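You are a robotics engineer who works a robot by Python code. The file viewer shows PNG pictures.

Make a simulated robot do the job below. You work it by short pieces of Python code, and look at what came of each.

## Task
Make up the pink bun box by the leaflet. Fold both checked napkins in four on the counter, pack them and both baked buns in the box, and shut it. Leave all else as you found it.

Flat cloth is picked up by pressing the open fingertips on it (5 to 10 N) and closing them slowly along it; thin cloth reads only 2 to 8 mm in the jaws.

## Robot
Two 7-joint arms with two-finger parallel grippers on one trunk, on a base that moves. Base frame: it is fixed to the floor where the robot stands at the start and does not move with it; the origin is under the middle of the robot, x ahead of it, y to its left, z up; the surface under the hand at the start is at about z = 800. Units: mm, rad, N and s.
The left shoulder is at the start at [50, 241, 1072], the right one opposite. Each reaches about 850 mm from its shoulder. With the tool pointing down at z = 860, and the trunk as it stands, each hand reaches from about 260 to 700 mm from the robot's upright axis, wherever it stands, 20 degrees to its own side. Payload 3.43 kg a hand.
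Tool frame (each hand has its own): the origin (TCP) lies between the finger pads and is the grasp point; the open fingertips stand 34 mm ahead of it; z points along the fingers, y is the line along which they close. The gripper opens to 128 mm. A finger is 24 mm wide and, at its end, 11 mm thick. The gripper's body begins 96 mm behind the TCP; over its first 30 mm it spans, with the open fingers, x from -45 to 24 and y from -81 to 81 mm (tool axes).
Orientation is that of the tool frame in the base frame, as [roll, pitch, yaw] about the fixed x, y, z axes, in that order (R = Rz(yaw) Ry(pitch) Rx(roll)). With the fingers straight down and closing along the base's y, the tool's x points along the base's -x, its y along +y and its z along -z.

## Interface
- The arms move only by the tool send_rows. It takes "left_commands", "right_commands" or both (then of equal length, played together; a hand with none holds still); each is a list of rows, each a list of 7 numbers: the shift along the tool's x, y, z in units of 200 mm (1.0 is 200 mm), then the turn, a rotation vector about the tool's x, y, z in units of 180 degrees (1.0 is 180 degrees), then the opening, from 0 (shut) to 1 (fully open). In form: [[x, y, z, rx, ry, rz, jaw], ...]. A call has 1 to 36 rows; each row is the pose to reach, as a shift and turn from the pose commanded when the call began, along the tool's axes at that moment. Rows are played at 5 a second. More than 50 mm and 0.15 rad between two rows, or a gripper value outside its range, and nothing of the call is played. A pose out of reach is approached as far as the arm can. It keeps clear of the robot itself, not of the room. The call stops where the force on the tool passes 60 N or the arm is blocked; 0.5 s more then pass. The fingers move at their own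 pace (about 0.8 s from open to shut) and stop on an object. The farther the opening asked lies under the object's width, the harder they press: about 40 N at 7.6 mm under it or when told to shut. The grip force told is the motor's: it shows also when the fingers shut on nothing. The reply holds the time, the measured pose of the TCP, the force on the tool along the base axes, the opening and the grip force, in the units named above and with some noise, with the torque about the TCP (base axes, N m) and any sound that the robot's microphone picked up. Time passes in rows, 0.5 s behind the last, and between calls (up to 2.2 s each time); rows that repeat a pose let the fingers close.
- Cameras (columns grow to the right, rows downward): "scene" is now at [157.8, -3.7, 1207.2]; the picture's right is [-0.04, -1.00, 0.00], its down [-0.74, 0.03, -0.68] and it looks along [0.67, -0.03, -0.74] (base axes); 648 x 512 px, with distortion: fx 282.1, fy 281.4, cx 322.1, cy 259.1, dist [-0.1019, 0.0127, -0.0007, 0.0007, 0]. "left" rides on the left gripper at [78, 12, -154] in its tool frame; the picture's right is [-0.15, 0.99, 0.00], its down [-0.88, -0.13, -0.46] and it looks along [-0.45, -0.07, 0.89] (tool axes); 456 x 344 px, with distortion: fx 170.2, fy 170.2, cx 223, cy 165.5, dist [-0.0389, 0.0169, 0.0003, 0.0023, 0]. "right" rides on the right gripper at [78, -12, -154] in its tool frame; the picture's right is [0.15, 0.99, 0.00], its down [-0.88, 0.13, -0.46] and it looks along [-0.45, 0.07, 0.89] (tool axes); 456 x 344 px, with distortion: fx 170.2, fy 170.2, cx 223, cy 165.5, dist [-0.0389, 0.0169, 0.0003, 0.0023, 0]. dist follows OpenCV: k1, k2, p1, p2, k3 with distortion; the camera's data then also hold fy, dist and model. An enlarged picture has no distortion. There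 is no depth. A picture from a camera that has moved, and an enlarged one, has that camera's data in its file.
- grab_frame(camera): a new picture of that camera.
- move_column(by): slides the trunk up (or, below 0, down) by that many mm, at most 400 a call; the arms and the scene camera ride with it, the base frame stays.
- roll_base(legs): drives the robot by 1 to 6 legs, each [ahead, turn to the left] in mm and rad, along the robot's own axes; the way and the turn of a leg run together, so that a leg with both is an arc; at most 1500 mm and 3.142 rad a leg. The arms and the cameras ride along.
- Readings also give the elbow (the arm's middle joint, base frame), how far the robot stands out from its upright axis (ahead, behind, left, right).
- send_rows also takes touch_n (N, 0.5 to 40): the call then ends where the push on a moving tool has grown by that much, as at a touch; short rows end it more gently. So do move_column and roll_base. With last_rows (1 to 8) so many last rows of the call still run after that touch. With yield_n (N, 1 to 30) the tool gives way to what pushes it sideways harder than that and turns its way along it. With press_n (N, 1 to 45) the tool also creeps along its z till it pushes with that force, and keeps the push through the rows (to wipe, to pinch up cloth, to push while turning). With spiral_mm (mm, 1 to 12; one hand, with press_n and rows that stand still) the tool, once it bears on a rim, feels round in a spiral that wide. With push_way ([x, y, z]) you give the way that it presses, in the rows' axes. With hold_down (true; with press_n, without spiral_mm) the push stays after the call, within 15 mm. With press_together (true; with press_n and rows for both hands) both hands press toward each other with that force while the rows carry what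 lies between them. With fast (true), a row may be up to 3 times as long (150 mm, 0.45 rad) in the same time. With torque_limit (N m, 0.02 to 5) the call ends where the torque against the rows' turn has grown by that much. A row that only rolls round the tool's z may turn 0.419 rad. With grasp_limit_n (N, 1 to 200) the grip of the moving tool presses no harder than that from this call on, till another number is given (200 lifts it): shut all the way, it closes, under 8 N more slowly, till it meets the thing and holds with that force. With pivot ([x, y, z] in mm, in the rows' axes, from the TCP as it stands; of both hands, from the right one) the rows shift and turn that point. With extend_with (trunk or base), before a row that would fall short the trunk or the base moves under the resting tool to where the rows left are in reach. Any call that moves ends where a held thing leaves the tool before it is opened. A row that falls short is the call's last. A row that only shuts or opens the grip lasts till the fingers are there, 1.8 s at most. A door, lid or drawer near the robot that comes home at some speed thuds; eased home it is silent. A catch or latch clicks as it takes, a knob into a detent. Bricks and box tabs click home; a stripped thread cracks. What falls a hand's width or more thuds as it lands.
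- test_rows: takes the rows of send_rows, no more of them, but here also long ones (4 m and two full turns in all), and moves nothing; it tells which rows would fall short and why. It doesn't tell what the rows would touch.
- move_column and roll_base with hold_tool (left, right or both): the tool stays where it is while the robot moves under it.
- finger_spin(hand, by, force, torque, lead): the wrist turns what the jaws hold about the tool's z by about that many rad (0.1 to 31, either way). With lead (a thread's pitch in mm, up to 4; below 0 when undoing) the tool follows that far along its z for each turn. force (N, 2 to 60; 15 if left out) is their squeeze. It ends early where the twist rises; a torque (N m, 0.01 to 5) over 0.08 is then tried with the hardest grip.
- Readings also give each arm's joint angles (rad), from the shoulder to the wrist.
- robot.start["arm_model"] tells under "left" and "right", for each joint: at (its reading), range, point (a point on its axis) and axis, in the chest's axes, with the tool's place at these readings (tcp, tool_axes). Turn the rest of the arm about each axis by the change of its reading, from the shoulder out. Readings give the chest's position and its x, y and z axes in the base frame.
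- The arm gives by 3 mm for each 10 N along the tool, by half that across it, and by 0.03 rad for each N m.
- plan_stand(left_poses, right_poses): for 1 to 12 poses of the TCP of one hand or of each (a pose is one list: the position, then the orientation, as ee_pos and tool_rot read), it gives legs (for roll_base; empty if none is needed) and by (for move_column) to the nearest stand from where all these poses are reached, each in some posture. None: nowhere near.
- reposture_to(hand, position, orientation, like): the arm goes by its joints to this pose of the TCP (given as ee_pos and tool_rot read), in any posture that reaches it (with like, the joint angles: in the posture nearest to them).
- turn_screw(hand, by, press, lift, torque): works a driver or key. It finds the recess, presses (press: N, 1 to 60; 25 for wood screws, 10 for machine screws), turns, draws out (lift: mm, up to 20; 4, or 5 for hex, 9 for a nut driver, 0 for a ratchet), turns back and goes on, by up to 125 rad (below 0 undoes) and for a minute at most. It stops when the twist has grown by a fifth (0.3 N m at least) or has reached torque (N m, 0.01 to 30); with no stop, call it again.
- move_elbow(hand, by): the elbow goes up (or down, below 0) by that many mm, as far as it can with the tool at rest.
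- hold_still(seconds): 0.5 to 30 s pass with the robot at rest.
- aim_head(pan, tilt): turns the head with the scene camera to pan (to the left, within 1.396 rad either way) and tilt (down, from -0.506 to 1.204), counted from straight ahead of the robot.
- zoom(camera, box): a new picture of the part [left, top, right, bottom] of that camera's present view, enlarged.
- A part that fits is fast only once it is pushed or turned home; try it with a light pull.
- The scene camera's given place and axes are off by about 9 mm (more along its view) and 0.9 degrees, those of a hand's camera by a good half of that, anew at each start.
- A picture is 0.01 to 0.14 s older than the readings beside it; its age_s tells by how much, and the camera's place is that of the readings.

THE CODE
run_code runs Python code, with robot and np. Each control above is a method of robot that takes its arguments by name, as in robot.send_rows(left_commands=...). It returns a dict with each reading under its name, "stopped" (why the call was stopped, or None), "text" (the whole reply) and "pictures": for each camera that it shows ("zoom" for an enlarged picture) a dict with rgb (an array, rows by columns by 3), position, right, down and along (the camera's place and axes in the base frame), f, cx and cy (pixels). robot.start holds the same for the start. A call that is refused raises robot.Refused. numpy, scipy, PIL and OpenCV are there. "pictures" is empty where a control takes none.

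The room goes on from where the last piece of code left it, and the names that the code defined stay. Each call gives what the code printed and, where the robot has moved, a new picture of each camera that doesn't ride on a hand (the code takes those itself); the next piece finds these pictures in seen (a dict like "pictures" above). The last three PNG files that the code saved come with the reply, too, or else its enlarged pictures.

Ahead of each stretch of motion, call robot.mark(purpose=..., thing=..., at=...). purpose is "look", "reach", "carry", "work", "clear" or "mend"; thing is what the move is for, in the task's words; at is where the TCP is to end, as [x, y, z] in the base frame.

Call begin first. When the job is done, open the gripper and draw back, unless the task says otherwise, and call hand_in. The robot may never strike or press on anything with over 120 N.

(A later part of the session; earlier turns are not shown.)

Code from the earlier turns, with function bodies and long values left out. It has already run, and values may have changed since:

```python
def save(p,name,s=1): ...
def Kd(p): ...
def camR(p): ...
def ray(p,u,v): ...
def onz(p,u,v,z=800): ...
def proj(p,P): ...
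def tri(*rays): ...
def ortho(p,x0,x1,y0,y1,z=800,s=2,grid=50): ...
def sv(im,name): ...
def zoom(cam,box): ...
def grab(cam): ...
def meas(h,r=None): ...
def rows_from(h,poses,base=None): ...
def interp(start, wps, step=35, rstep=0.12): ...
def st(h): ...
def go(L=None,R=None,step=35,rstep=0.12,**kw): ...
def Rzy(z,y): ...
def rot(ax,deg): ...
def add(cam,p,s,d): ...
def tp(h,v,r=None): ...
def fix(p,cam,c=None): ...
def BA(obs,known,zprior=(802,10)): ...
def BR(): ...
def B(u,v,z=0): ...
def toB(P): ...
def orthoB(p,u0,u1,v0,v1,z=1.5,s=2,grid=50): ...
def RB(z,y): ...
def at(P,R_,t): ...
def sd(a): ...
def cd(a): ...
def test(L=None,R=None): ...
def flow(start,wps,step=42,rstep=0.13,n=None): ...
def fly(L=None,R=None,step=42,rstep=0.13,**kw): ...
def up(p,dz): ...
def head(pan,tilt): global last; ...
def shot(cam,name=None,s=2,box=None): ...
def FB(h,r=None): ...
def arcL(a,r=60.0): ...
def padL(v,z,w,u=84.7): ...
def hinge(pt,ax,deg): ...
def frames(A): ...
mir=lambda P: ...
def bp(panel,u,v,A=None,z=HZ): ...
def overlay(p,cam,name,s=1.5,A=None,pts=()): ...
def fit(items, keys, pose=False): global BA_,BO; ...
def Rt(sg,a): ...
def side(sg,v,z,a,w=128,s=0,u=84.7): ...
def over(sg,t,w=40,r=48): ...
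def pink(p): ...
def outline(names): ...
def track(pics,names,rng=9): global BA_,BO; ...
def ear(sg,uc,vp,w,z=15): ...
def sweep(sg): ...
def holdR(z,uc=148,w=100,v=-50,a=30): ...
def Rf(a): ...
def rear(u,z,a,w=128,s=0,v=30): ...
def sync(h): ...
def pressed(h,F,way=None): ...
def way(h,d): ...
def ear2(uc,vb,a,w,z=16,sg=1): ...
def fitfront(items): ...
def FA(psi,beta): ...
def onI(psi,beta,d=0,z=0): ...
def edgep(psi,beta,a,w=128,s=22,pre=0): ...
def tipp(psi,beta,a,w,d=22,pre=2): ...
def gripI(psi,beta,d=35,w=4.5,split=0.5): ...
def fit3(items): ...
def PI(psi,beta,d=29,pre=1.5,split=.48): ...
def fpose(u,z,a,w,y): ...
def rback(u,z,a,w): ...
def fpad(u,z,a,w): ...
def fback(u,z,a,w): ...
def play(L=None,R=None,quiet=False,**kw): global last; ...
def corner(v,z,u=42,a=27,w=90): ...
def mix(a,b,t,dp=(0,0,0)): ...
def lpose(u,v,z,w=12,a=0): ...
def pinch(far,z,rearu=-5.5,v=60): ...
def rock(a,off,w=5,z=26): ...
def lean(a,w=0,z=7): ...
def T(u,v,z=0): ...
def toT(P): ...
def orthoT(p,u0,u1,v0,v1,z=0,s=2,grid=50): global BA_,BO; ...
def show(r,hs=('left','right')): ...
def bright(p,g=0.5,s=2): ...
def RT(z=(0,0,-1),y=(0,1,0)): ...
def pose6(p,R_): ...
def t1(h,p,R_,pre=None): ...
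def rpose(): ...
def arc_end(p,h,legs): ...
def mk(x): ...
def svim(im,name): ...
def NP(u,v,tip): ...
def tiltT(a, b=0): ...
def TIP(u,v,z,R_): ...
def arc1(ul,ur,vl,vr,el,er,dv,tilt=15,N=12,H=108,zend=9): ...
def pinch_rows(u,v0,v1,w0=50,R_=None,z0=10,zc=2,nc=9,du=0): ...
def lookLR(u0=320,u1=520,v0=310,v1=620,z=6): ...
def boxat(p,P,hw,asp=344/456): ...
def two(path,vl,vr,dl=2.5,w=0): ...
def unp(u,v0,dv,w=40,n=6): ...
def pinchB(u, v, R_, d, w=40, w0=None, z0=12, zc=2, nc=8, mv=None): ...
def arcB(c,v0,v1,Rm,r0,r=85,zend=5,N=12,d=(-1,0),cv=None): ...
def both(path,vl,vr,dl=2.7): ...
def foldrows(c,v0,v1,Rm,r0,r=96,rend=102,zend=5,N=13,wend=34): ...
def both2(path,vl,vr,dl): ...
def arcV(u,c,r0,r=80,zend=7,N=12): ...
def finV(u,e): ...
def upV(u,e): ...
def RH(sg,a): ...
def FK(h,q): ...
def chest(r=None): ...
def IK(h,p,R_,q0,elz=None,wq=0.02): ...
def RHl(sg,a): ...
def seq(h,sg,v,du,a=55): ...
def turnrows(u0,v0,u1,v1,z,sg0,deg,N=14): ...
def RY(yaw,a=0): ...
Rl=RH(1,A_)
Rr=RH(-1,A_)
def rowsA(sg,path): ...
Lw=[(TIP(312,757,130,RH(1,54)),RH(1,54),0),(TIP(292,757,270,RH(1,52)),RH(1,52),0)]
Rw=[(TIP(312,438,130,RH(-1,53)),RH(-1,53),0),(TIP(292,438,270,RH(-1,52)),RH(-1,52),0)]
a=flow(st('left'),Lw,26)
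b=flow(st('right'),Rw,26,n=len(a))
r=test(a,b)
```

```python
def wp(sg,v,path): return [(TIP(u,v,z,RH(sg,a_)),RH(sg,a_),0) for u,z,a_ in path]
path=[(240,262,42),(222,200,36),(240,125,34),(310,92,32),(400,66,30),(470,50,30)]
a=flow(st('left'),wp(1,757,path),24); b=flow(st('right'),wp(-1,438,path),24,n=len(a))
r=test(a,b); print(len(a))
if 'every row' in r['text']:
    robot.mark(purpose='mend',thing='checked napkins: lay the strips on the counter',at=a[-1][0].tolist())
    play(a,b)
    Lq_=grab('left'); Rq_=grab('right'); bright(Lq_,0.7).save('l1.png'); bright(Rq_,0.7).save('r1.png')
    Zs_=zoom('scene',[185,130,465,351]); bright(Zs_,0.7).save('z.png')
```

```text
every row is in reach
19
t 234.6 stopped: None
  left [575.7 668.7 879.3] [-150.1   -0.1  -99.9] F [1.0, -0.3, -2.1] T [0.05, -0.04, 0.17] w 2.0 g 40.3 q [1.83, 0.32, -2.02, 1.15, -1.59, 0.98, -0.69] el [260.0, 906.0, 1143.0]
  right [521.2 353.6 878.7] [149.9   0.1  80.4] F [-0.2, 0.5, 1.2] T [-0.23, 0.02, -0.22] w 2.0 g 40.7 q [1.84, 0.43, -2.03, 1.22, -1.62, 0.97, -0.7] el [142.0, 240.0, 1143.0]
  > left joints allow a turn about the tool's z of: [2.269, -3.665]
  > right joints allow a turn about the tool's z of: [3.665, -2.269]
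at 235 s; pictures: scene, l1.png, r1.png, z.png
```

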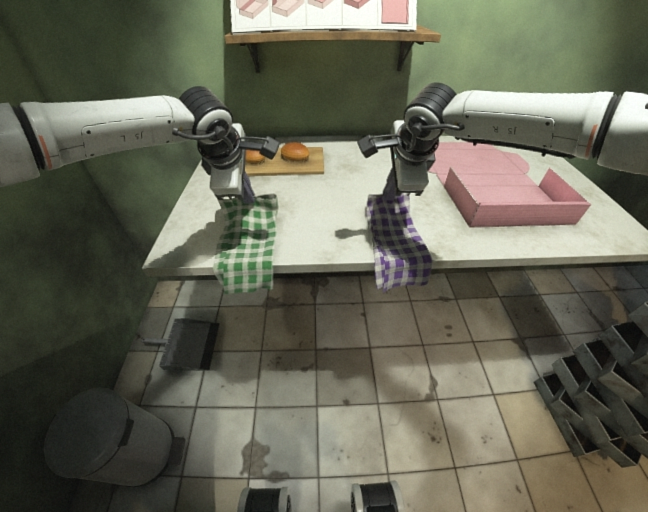

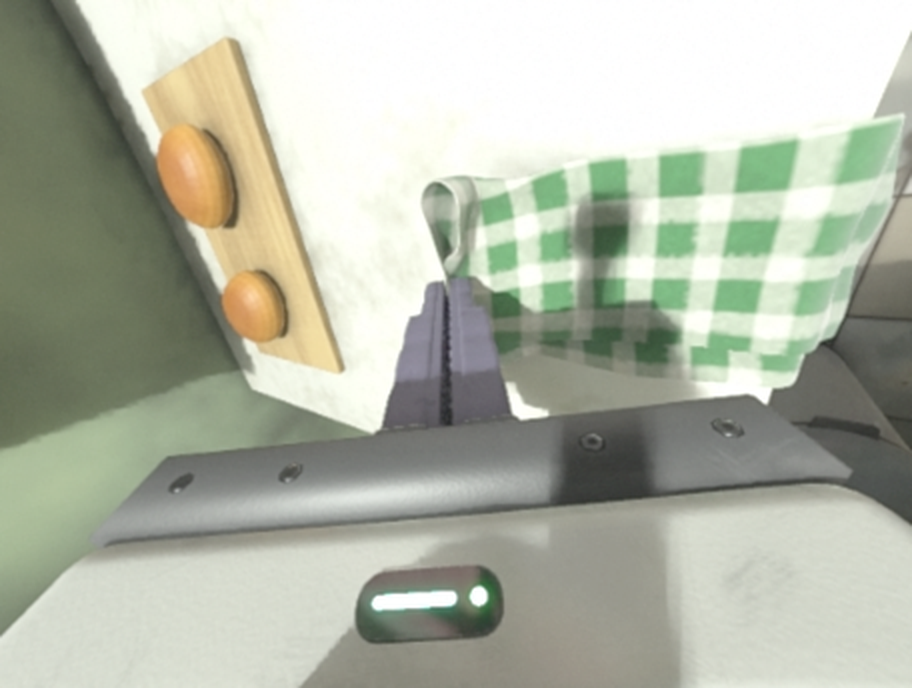

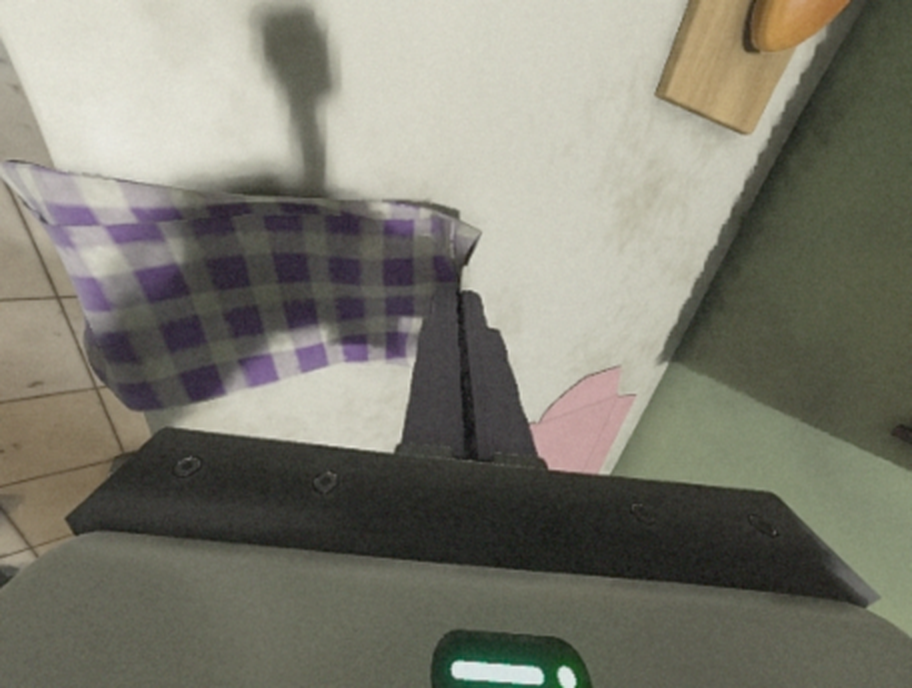

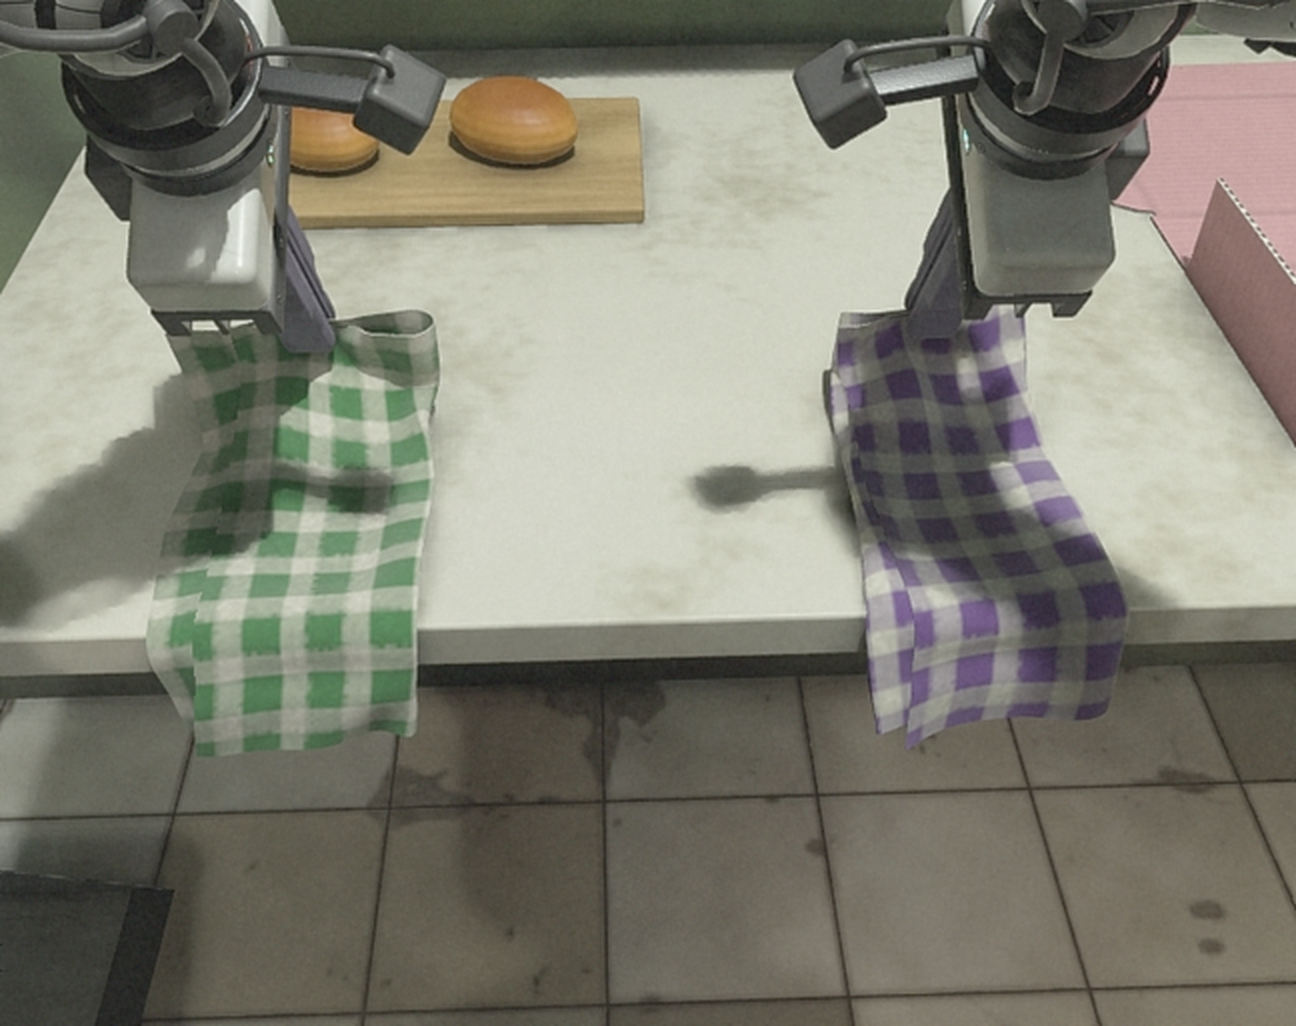

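```python
path=[(490,44,30),(508,38,30)]
a=flow(st('left'),wp(1,757,path),14); b=flow(st('right'),wp(-1,438,path),14,n=len(a))
r=test(a,b); print(len(a))
if 'every row' in r['text']:
    robot.mark(purpose='mend',thing='checked napkins: lay the strips on the counter',at=a[-1][0].tolist())
    play(a,b)
    Lq_=grab('left'); Rq_=grab('right')
    Zs_=zoom('scene',[200,150,450,347]); bright(Zs_,0.7).save('z.png')
    o1=orthoT(fix(Lq_,'left'),260,520,660,850,2,3,20); o2=orthoT(fix(Rq_,'right'),260,520,350,540,2,3,20)
    svim(((np.hstack([np.array(o1),np.array(o2)])/255.)**0.8*255).astype('uint8'),'o1.png')
    o1=orthoT(fix(Zs_,'scene'),260,520,660,850,2,3,20); o2=orthoT(fix(Zs_,'scene'),260,520,350,540,2,3,20)
    svim(((np.hstack([np.array(o1),np.array(o2)])/255.)**0.8*255).astype('uint8'),'o2.png')
```

```text
every row is in reach
4
t 235.9 stopped: None
  left [612.9 661.6 867.2] [-150.1   -0.1  -99.9] F [1.0, 2.4, -0.9] T [-0.52, 0.13, 0.0] w 2.0 g 40.0 q [1.73, 0.21, -1.98, 0.86, -1.53, 0.97, -0.87] el [266.0, 870.0, 1116.0]
  right [558.5 347.4 866.7] [149.9   0.1  80.4] F [-0.1, 0.0, 1.2] T [-0.23, 0.18, -0.12] w 2.0 g 40.1 q [1.75, 0.33, -1.98, 0.96, -1.56, 0.96, -0.87] el [162.0, 269.0, 1120.0]
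  > left joints allow a turn about the tool's z of: [2.094, -3.84]
  > right joints allow a turn about the tool's z of: [3.84, -2.094]
at 236 s; pictures: scene, z.png, o1.png, o2.png
```

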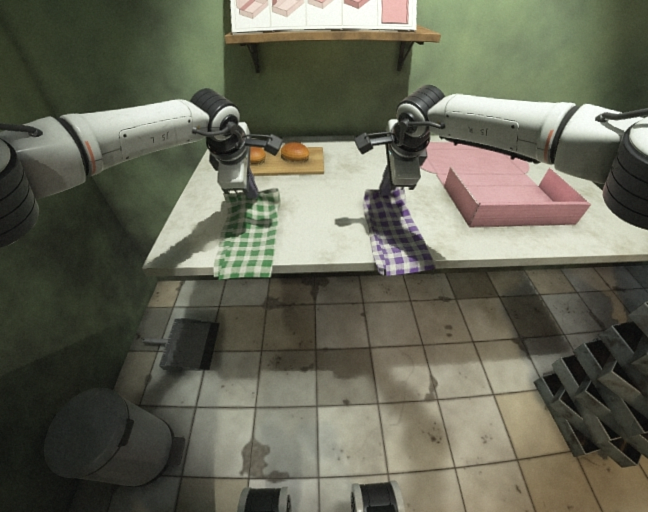

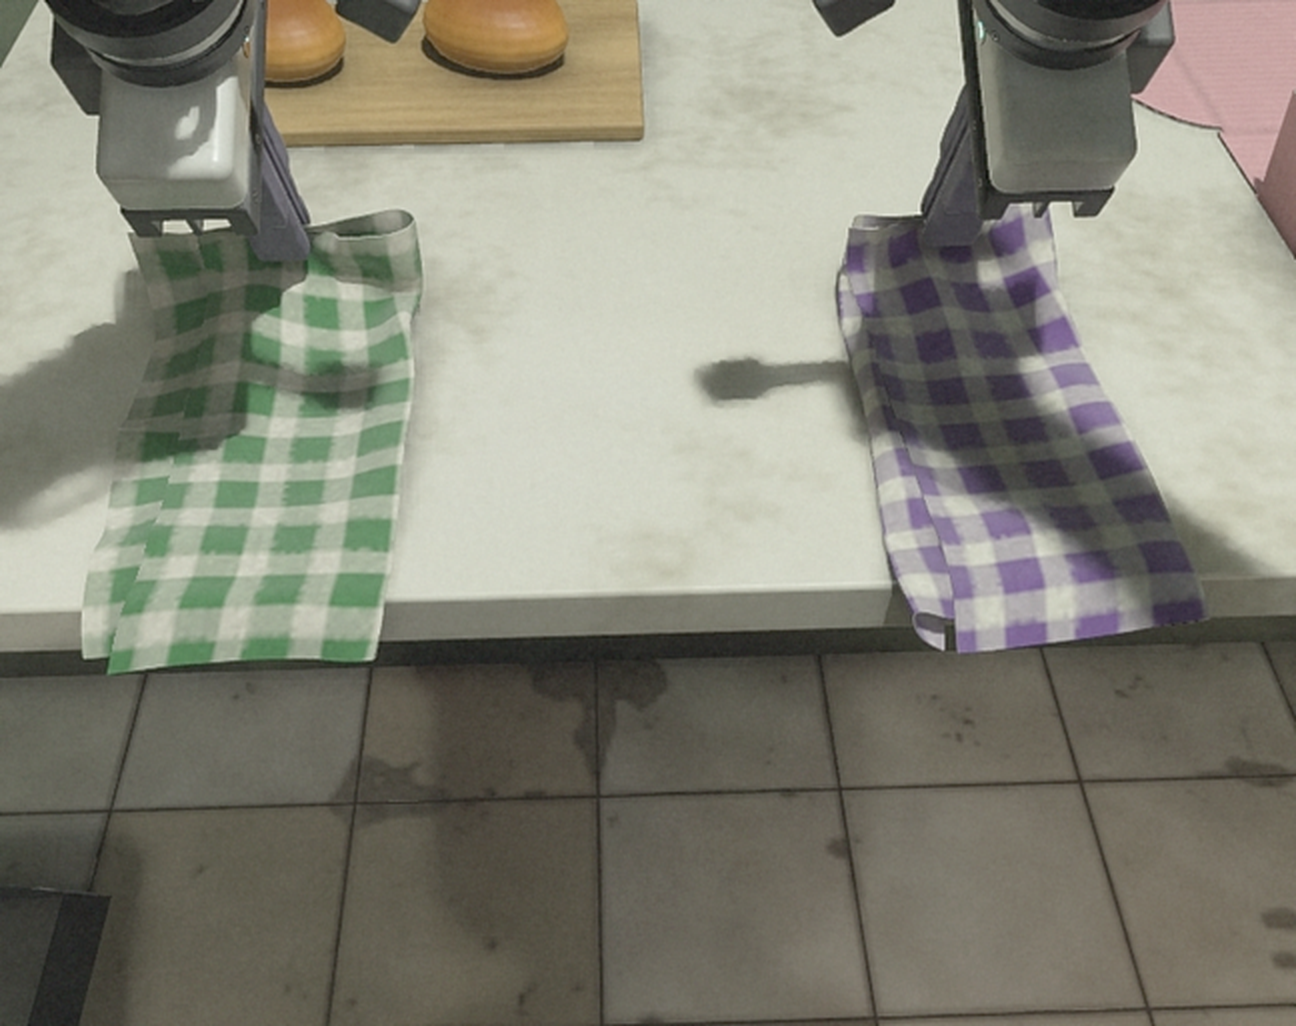

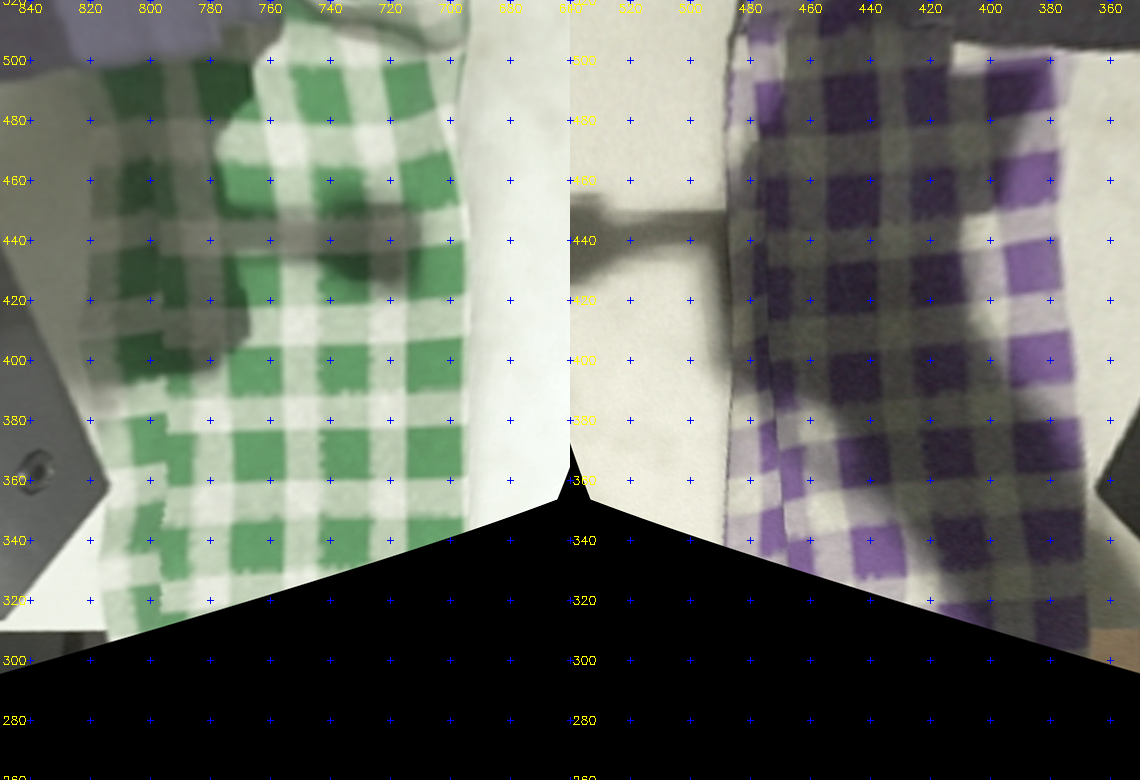

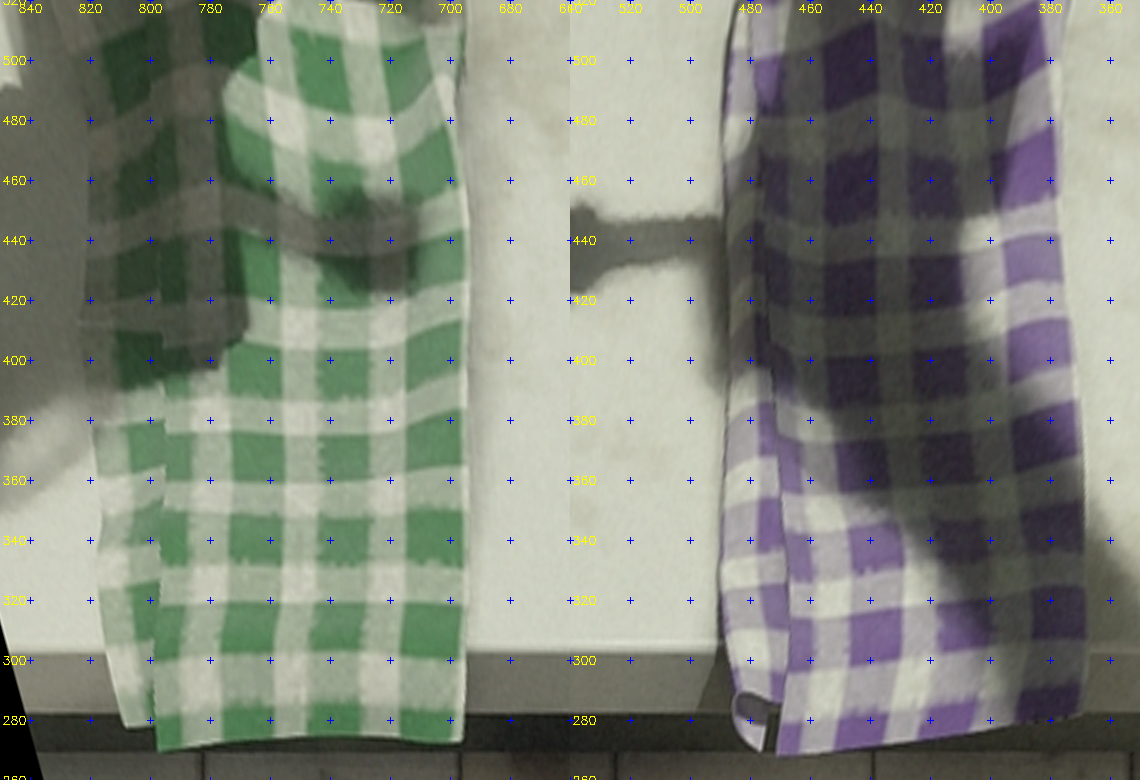

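```python
def fold2(sg,v0,v1,ud):
    pts=[(ud-16,36,33),(ud,33,36)]
    rows=[(TIP(u,v0,z,RH(sg,a_)),RH(sg,a_),0) for u,z,a_ in pts]
    N=12
    for i in range(1,N+1):
        s=i/N; s=0.7*s+0.3*(0.5-0.5*np.cos(np.pi*s)); th=np.radians(18+(174-18)*s)
        rr=108-12*np.sin(np.pi*s)**0.8 if s<1 else 108
        a_=36+18*s
        rows.append((TIP(431+rr*np.cos(th),v0+(v1-v0)*s,5+rr*np.sin(th),RH(sg,a_)),RH(sg,a_),0))
    return rows
a=fold2(1,757,757,537); b=fold2(-1,438,431,539)
print([np.round(toT(p+34*R_[:,2])).tolist() for p,R_,w in a])
r=test(a,b)
if 'every row' in r['text']:
    robot.mark(purpose='work',thing='checked napkins: second folds',at=a[-1][0].tolist())
    play(a,b)
    Lq_=zoom('left',[120,40,340,206]); Rq_=zoom('right',[120,40,340,206]); bright(Lq_,0.7).save('l1.png'); bright(Rq_,0.7).save('r1.png')
    Zs_=zoom('scene',[200,150,450,347]); bright(Zs_,0.7).save('z.png')
```

```text
[[521.0, 757.0, 36.0], [537.0, 757.0, 33.0], [524.0, 757.0, 54.0], [510.0, 757.0, 70.0], [492.0, 757.0, 84.0], [471.0, 757.0, 94.0], [446.0, 757.0, 100.0], [421.0, 757.0, 100.0], [396.0, 757.0, 95.0], [374.0, 757.0, 84.0], [355.0, 757.0, 69.0], [340.0, 757.0, 52.0], [330.0, 757.0, 34.0], [324.0, 757.0, 16.0]]
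every row is in reach
t 239.3 stopped: None
  left [421.2 695.  836.8] [-126.2    0.2  -99.7] F [4.5, 1.7, -3.0] T [-0.07, 0.02, -0.02] w 2.0 g 39.7 q [1.87, 0.55, -2.26, 2.14, -2.68, 1.21, 0.46] el [243.0, 977.0, 1142.0]
  right [365.8 374.3 836.4] [126.3  -0.1  80.1] F [1.5, 0.4, 0.2] T [-0.09, 0.25, -0.19] w 2.0 g 40.4 q [1.8, 0.76, -2.2, 2.2, -2.75, 1.2, 0.33] el [80.0, 159.0, 1116.0]
  > left joints allow a turn about the tool's z of: [3.665, -3.142]
  > right joints allow a turn about the tool's z of: [3.142, -3.665]
at 239 s; pictures: scene, l1.png, r1.png, z.png
```

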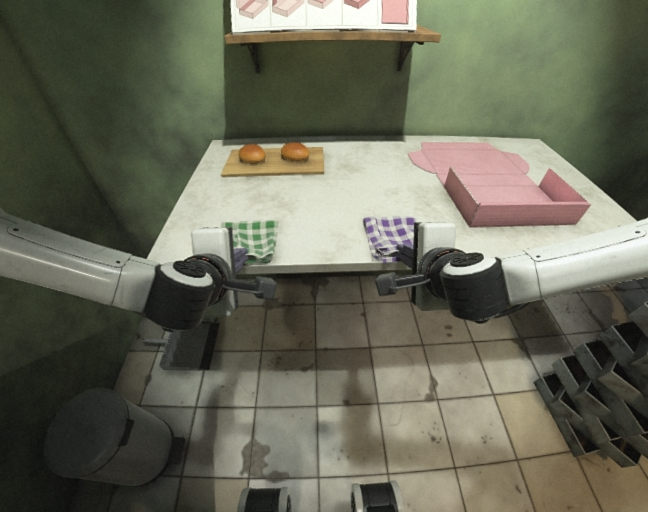

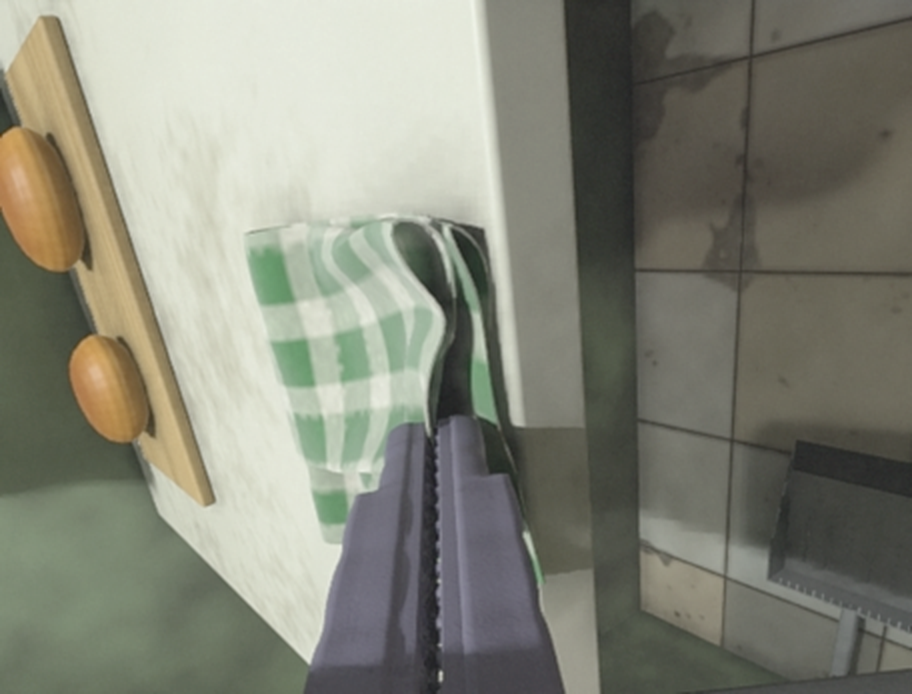

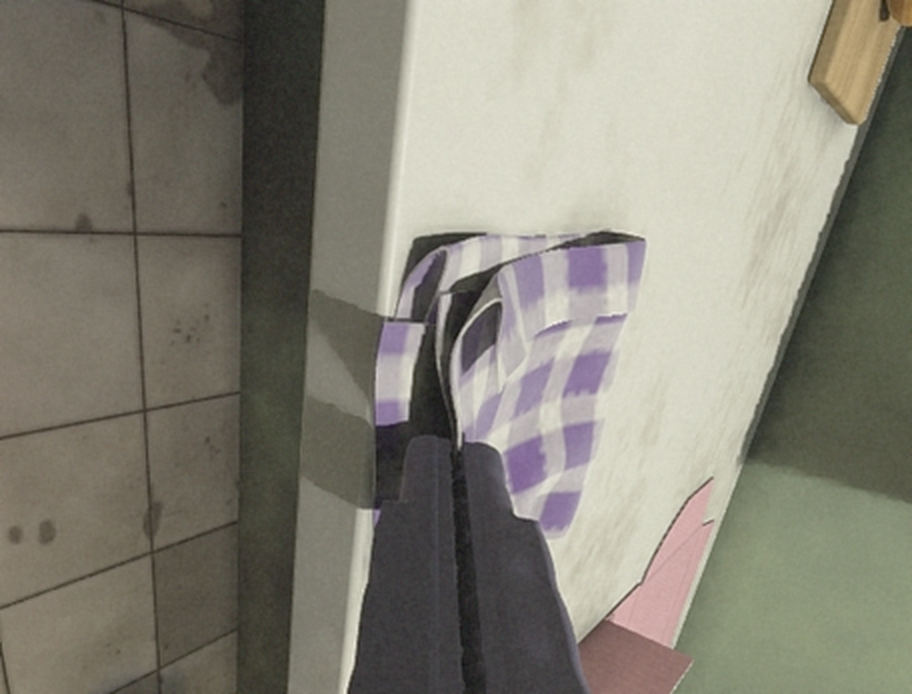

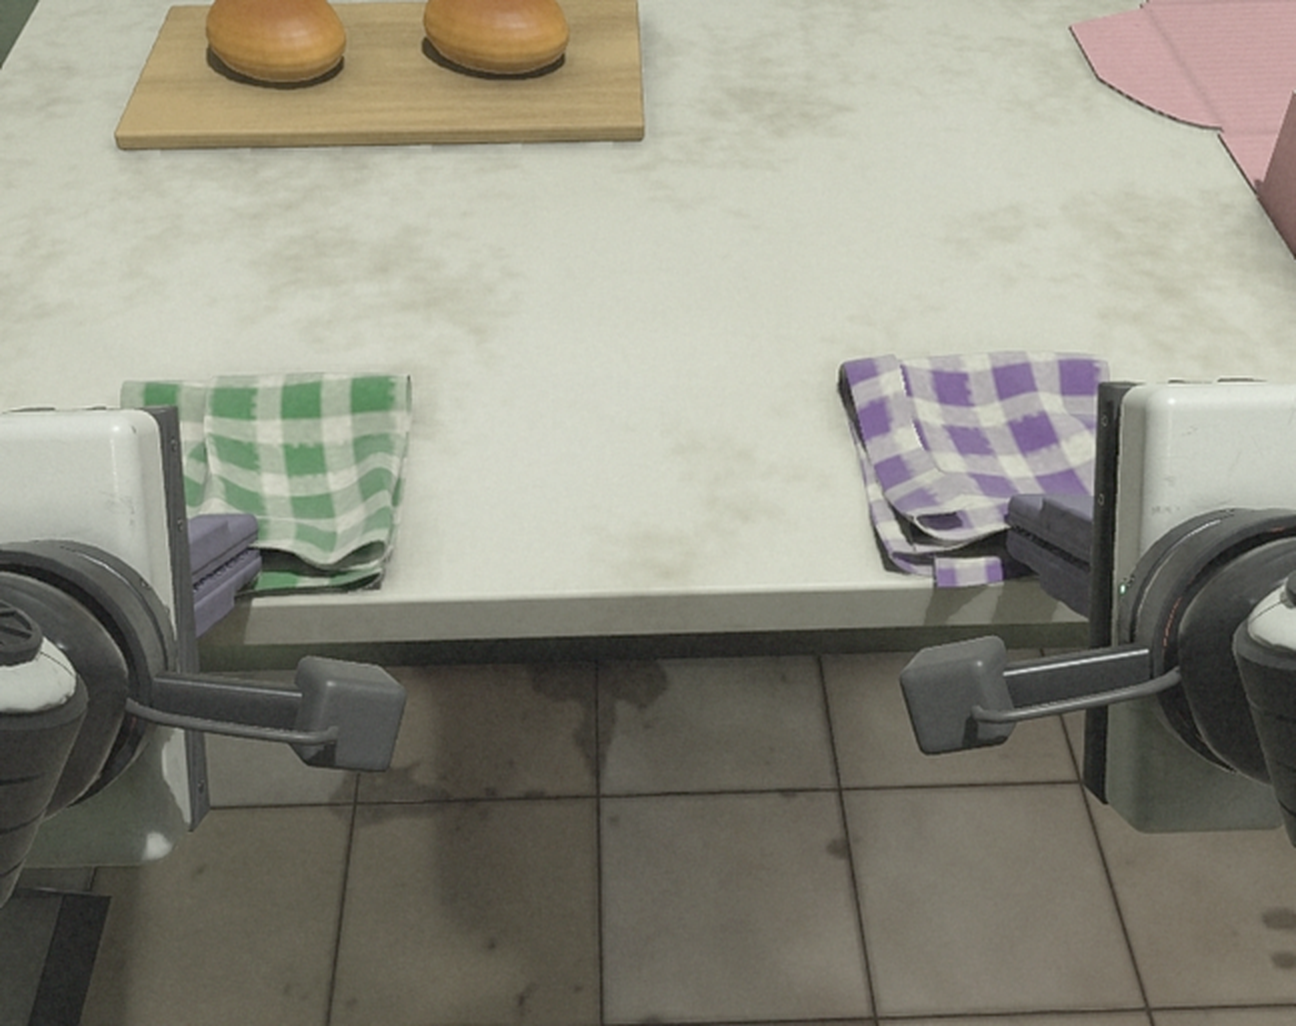

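```python
def rel(sg,v):
    return rowsA(sg,[(326.5,v,19.5,11,54),(329,v,23,20,54),(329,v,23,20,54),(322,v,27,20,54),(311,v,33,20,54),(298,v,41,20,54),(292,v,46,20,54)])
a=rel(1,757); b=rel(-1,431)
r=test(a,b)
if 'every row' in r['text']:
    robot.mark(purpose='clear',thing='checked napkins, folded in four',at=a[-1][0].tolist())
    play(a,b)
    Lq_=zoom('left',[120,40,340,206]); Rq_=zoom('right',[120,40,340,206]); bright(Lq_,0.7).save('l1.png'); bright(Rq_,0.7).save('r1.png')
    Zs_=zoom('scene',[200,150,450,347])
    o1=orthoT(fix(Lq_,'left'),280,460,660,850,8,3,20); o2=orthoT(fix(Rq_,'right'),280,460,350,540,8,3,20)
    o3=orthoT(fix(Zs_,'scene'),280,460,660,850,8,3,20); o4=orthoT(fix(Zs_,'scene'),280,460,350,540,8,3,20)
    svim(((np.vstack([np.hstack([np.array(o1),np.array(o2)]),np.hstack([np.array(o3),np.array(o4)])])/255.)**0.8*255).astype('uint8'),'o1.png')
```

```text
every row is in reach
t 241.1 stopped: None
  left [389.7 700.6 866.6] [-126.3   -0.1  -99.8] F [5.4, 2.7, -3.6] T [-0.1, 0.03, -0.33] w 20.0 g 0.0 q [1.95, 0.58, -2.24, 2.29, -2.62, 1.28, 0.46] el [233.0, 989.0, 1161.0]
  right [334.4 378.8 866. ] [125.9  -0.1  80.2] F [2.1, -0.2, -0.2] T [0.04, 0.38, -0.25] w 19.8 g 0.1 q [1.86, 0.82, -2.17, 2.35, -2.7, 1.28, 0.31] el [64.0, 149.0, 1127.0]
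  > left joints allow a turn about the tool's z of: [3.84, -3.142]
  > right joints allow a turn about the tool's z of: [3.316, -3.665]
at 241 s; pictures: scene, l1.png, r1.png, o1.png
```

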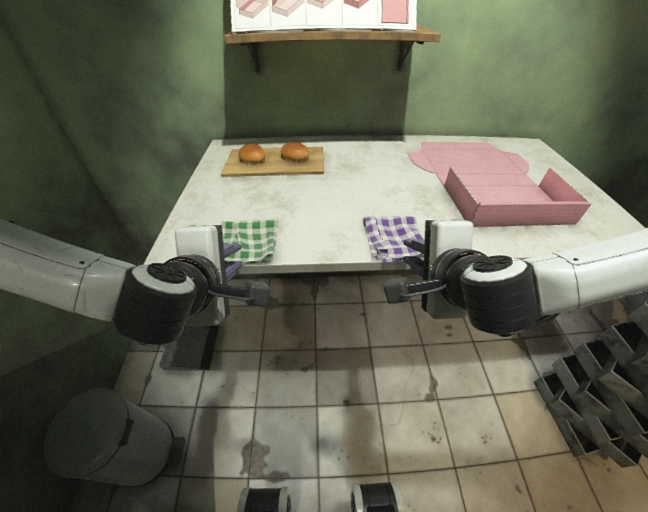

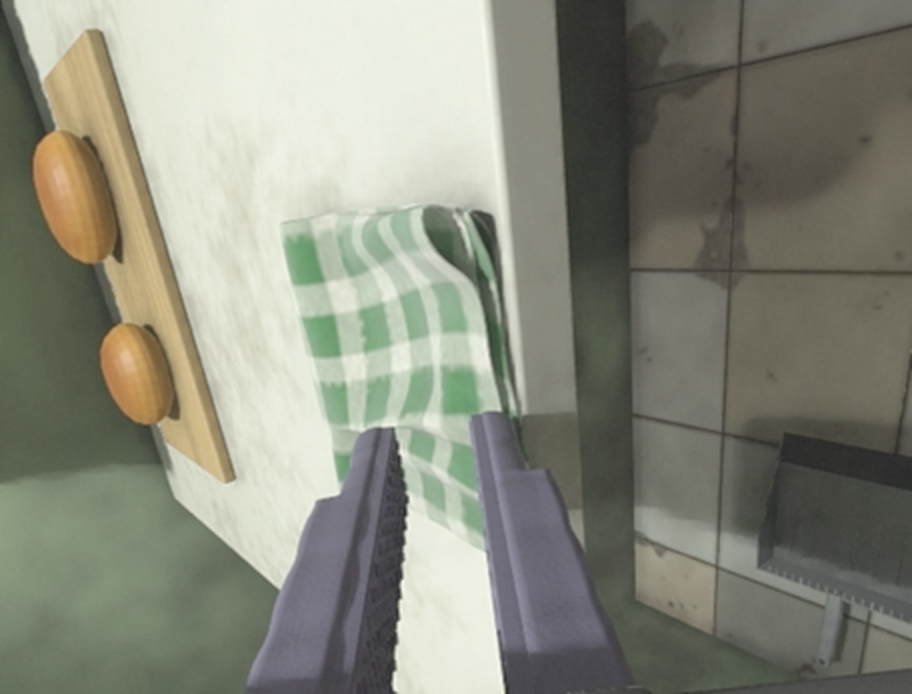

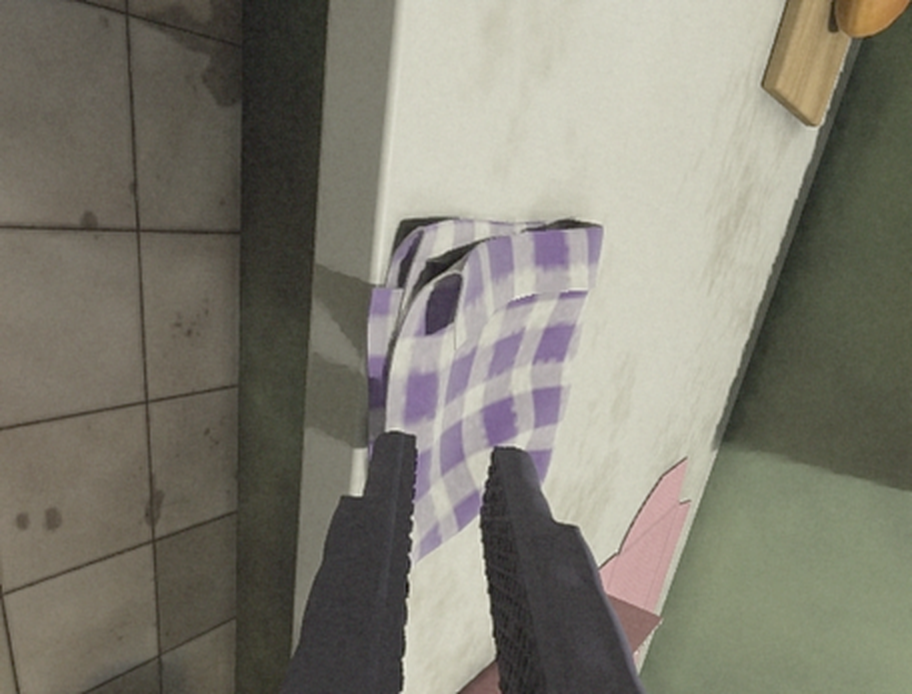

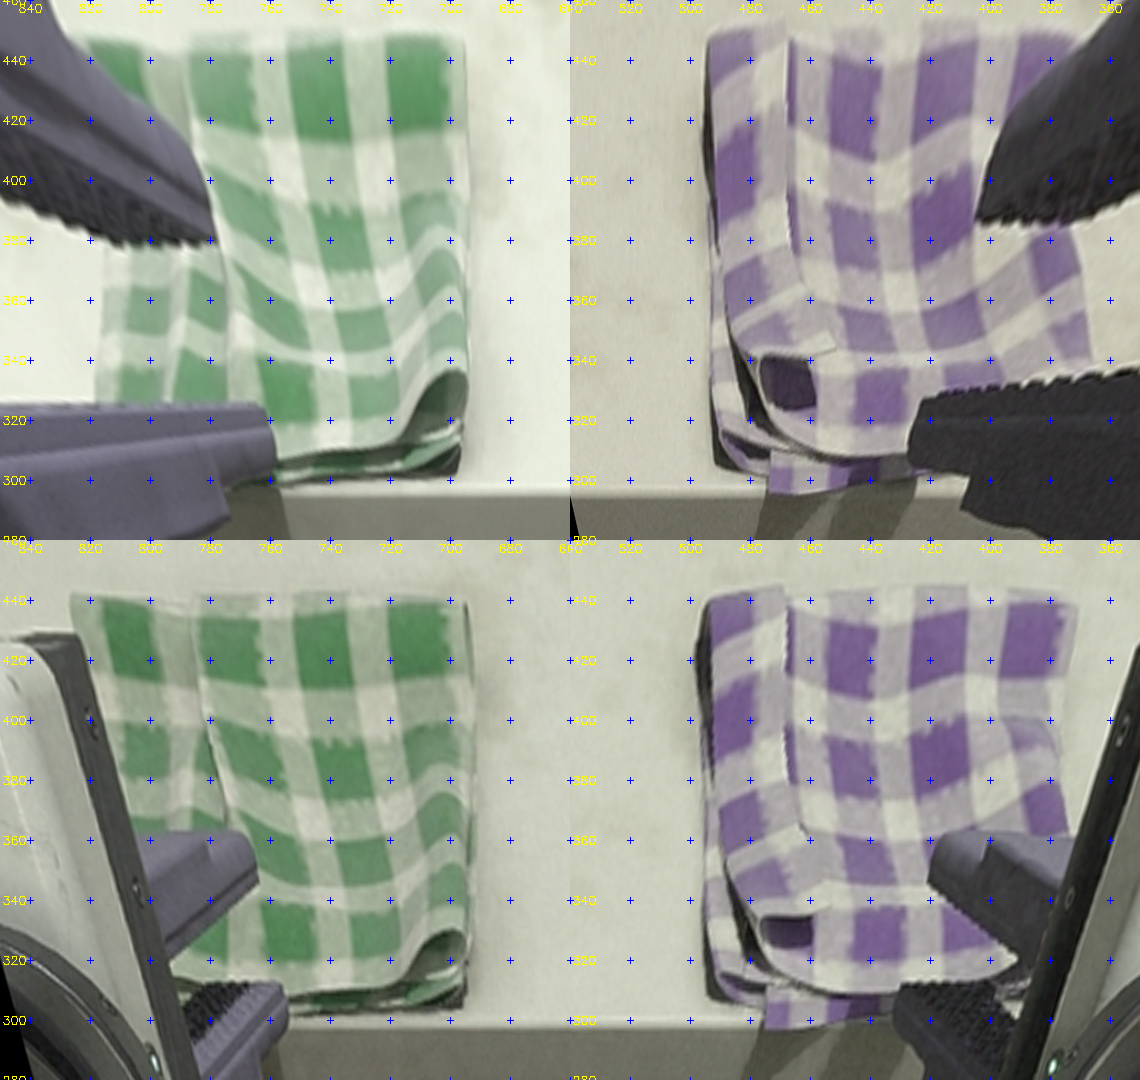

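```python
a=rowsA(1,[(318,757,50,20,54),(342,757,44,20,54),(352,757,32,20,54),(353,757,24,20,54)])
b=rowsA(-1,[(318,431,50,20,54),(342,431,44,20,54),(351,431,32,20,54),(352,431,24,20,54)])
a2=rowsA(1,[(353,757,20,20,54)]*4+[(353-23*s,757,20,20,54) for s in (0.15,0.4,0.65,0.88,1,1)])
b2=rowsA(-1,[(352,431,20,20,54)]*4+[(352-22*s,431,20,20,54) for s in (0.15,0.4,0.65,0.88,1,1)])
r=test(a+a2,b+b2)
print(way('left',[0,0,-1]),way('right',[0,0,-1]))
```

```text
every row is in reach
[1.796378588936215e-16, 0.8090169943749476, 0.5877852522924734] [1.796378588936215e-16, -0.8090169943749476, 0.5877852522924734]
at 241 s; pictures: scene
```

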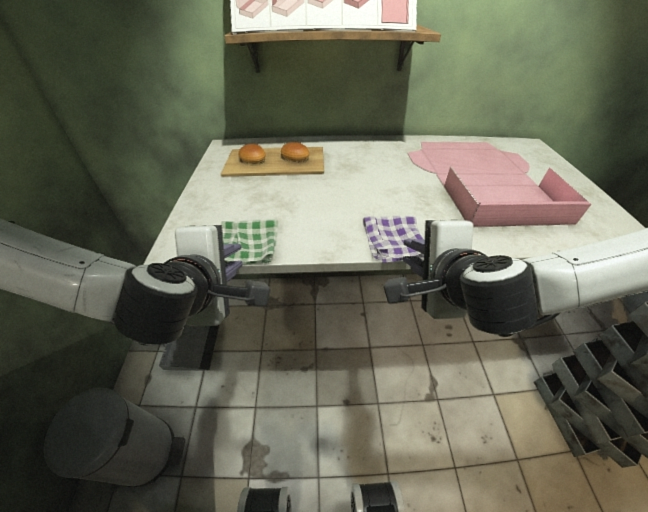

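```python
a+=rowsA(1,[(353,757,19.5,20,54),(353,757,17.5,20,54),(353,757,17.5,20,54)]); b+=rowsA(-1,[(352,431,19.5,20,54),(352,431,17.5,20,54),(352,431,17.5,20,54)])
robot.mark(purpose='reach',thing='folded napkins: fingertip on top',at=a[-1][0].tolist())
play(a,b)
for h in('left','right'):
    p,R_=meas(h); print(toT(p+34*R_[:,2]))
Lq_=zoom('left',[160,80,320,200]); bright(Lq_,0.7).save('l1.png')
```

```text
t 242.6 stopped: None
  left [450.  690.  840.2] [-126.     0.   -99.7] F [3.5, 2.7, 0.6] T [-0.22, -0.27, -0.04] w 19.6 g 0.0 q [1.86, 0.54, -2.24, 2.04, -2.66, 1.13, 0.4] el [244.0, 975.0, 1140.0]
  right [393.9 368.7 839.5] [125.6   0.   80.2] F [0.9, -1.5, 6.4] T [0.04, 0.34, 0.1] w 19.6 g 0.1 q [1.78, 0.75, -2.17, 2.1, -2.73, 1.13, 0.28] el [84.0, 163.0, 1114.0]
  > left joints allow a turn about the tool's z of: [3.665, -3.316]
  > right joints allow a turn about the tool's z of: [3.316, -3.665]
[353.  756.8  20.2]
[352.7 430.6  19.7]
at 243 s; pictures: scene, l1.png
```

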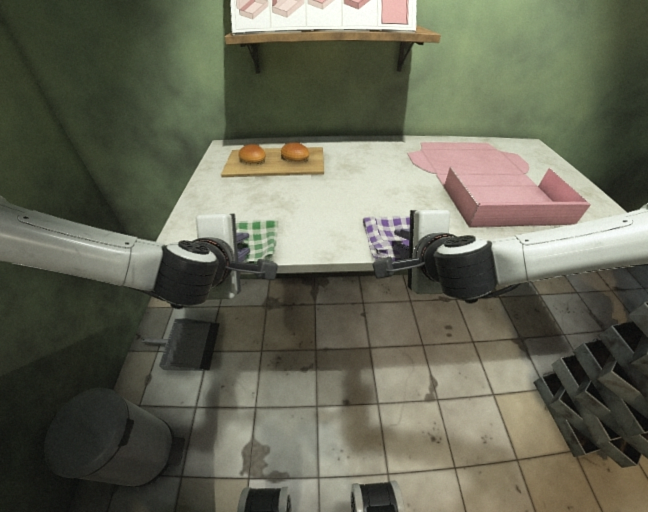

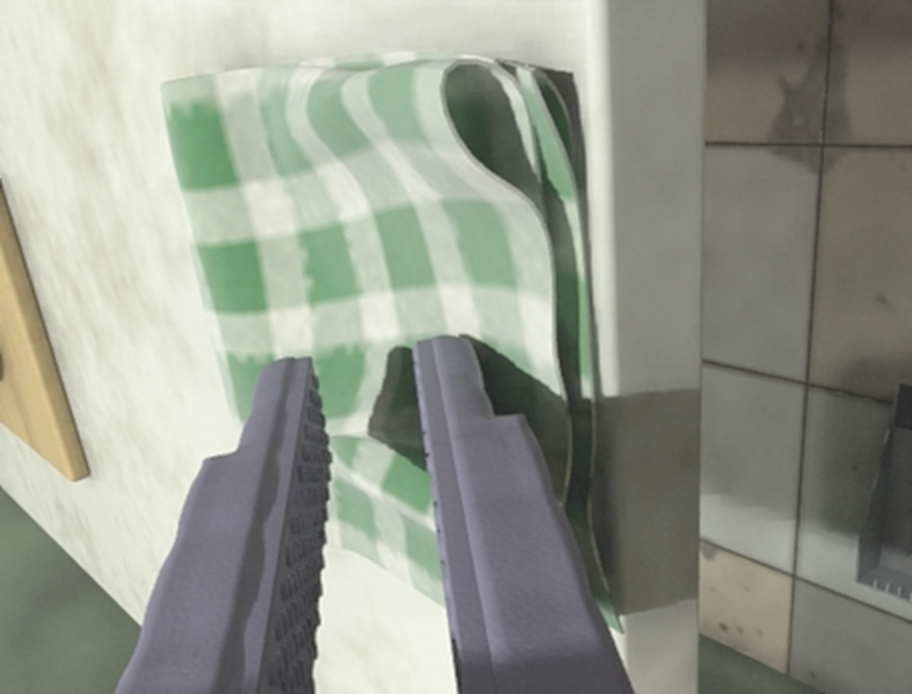

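```python
a=rowsA(1,[(353-26*s,757,17.5,20,54) for s in (0.15,0.42,0.7,0.92,1)]); b=rowsA(-1,[(352-24*s,431,17.8,20,54) for s in (0.15,0.42,0.7,0.92,1)])
pth=[(328,26,20),(326,38,20),(312,46,22),(290,44,28),(274,30,36),(270,14,42),(272,4,44)]
a2=rowsA(1,[(u,757,z,w,54) for u,z,w in pth]); b2=rowsA(-1,[(u,431,z,w,54) for u,z,w in pth])
r=test(a+a2,b+b2)
if 'every row' in r['text']:
    robot.mark(purpose='work',thing='folded napkins: slide their open ends over the edge',at=a[-1][0].tolist())
    play(a,b,quiet=True)
    robot.mark(purpose='reach',thing='folded napkins, open ends',at=a2[-1][0].tolist())
    play(a2,b2)
    Lq_=zoom('left',[140,60,340,211]); Rq_=zoom('right',[120,60,320,211]); bright(Lq_,0.7).save('l1.png'); bright(Rq_,0.7).save('r1.png')
    Zs_=zoom('scene',[200,150,450,347])
    o1=orthoT(fix(Lq_,'left'),260,360,690,830,2,4,10); o2=orthoT(fix(Rq_,'right'),260,360,360,500,2,4,10)
    o3=orthoT(fix(Zs_,'scene'),260,360,690,830,2,4,10); o4=orthoT(fix(Zs_,'scene'),260,360,360,500,2,4,10)
    svim(((np.vstack([np.hstack([np.array(o1),np.array(o2)]),np.hstack([np.array(o3),np.array(o4)])])/255.)**0.8*255).astype('uint8'),'o1.png')
```

```text
every row is in reach
t 246.2 stopped: None
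  left [369.9 704.2 823.8] [-126.1   -0.1  -99.9] F [4.7, 3.3, -1.9] T [-0.19, 0.17, -0.25] w 45.1 g 0.0 q [1.82, 0.56, -2.29, 2.31, -2.77, 1.36, 0.55] el [245.0, 980.0, 1128.0]
  right [315.1 382.  823.7] [126.2  -0.1  80.3] F [0.4, -1.3, 0.3] T [-0.03, 0.13, 0.03] w 44.9 g 0.2 q [1.79, 0.77, -2.28, 2.36, -2.86, 1.32, 0.44] el [78.0, 157.0, 1112.0]
  > left joints allow a turn about the tool's z of: [3.84, -2.793]
  > right joints allow a turn about the tool's z of: [2.618, -3.665]
at 246 s; pictures: scene, l1.png, r1.png, o1.png
```

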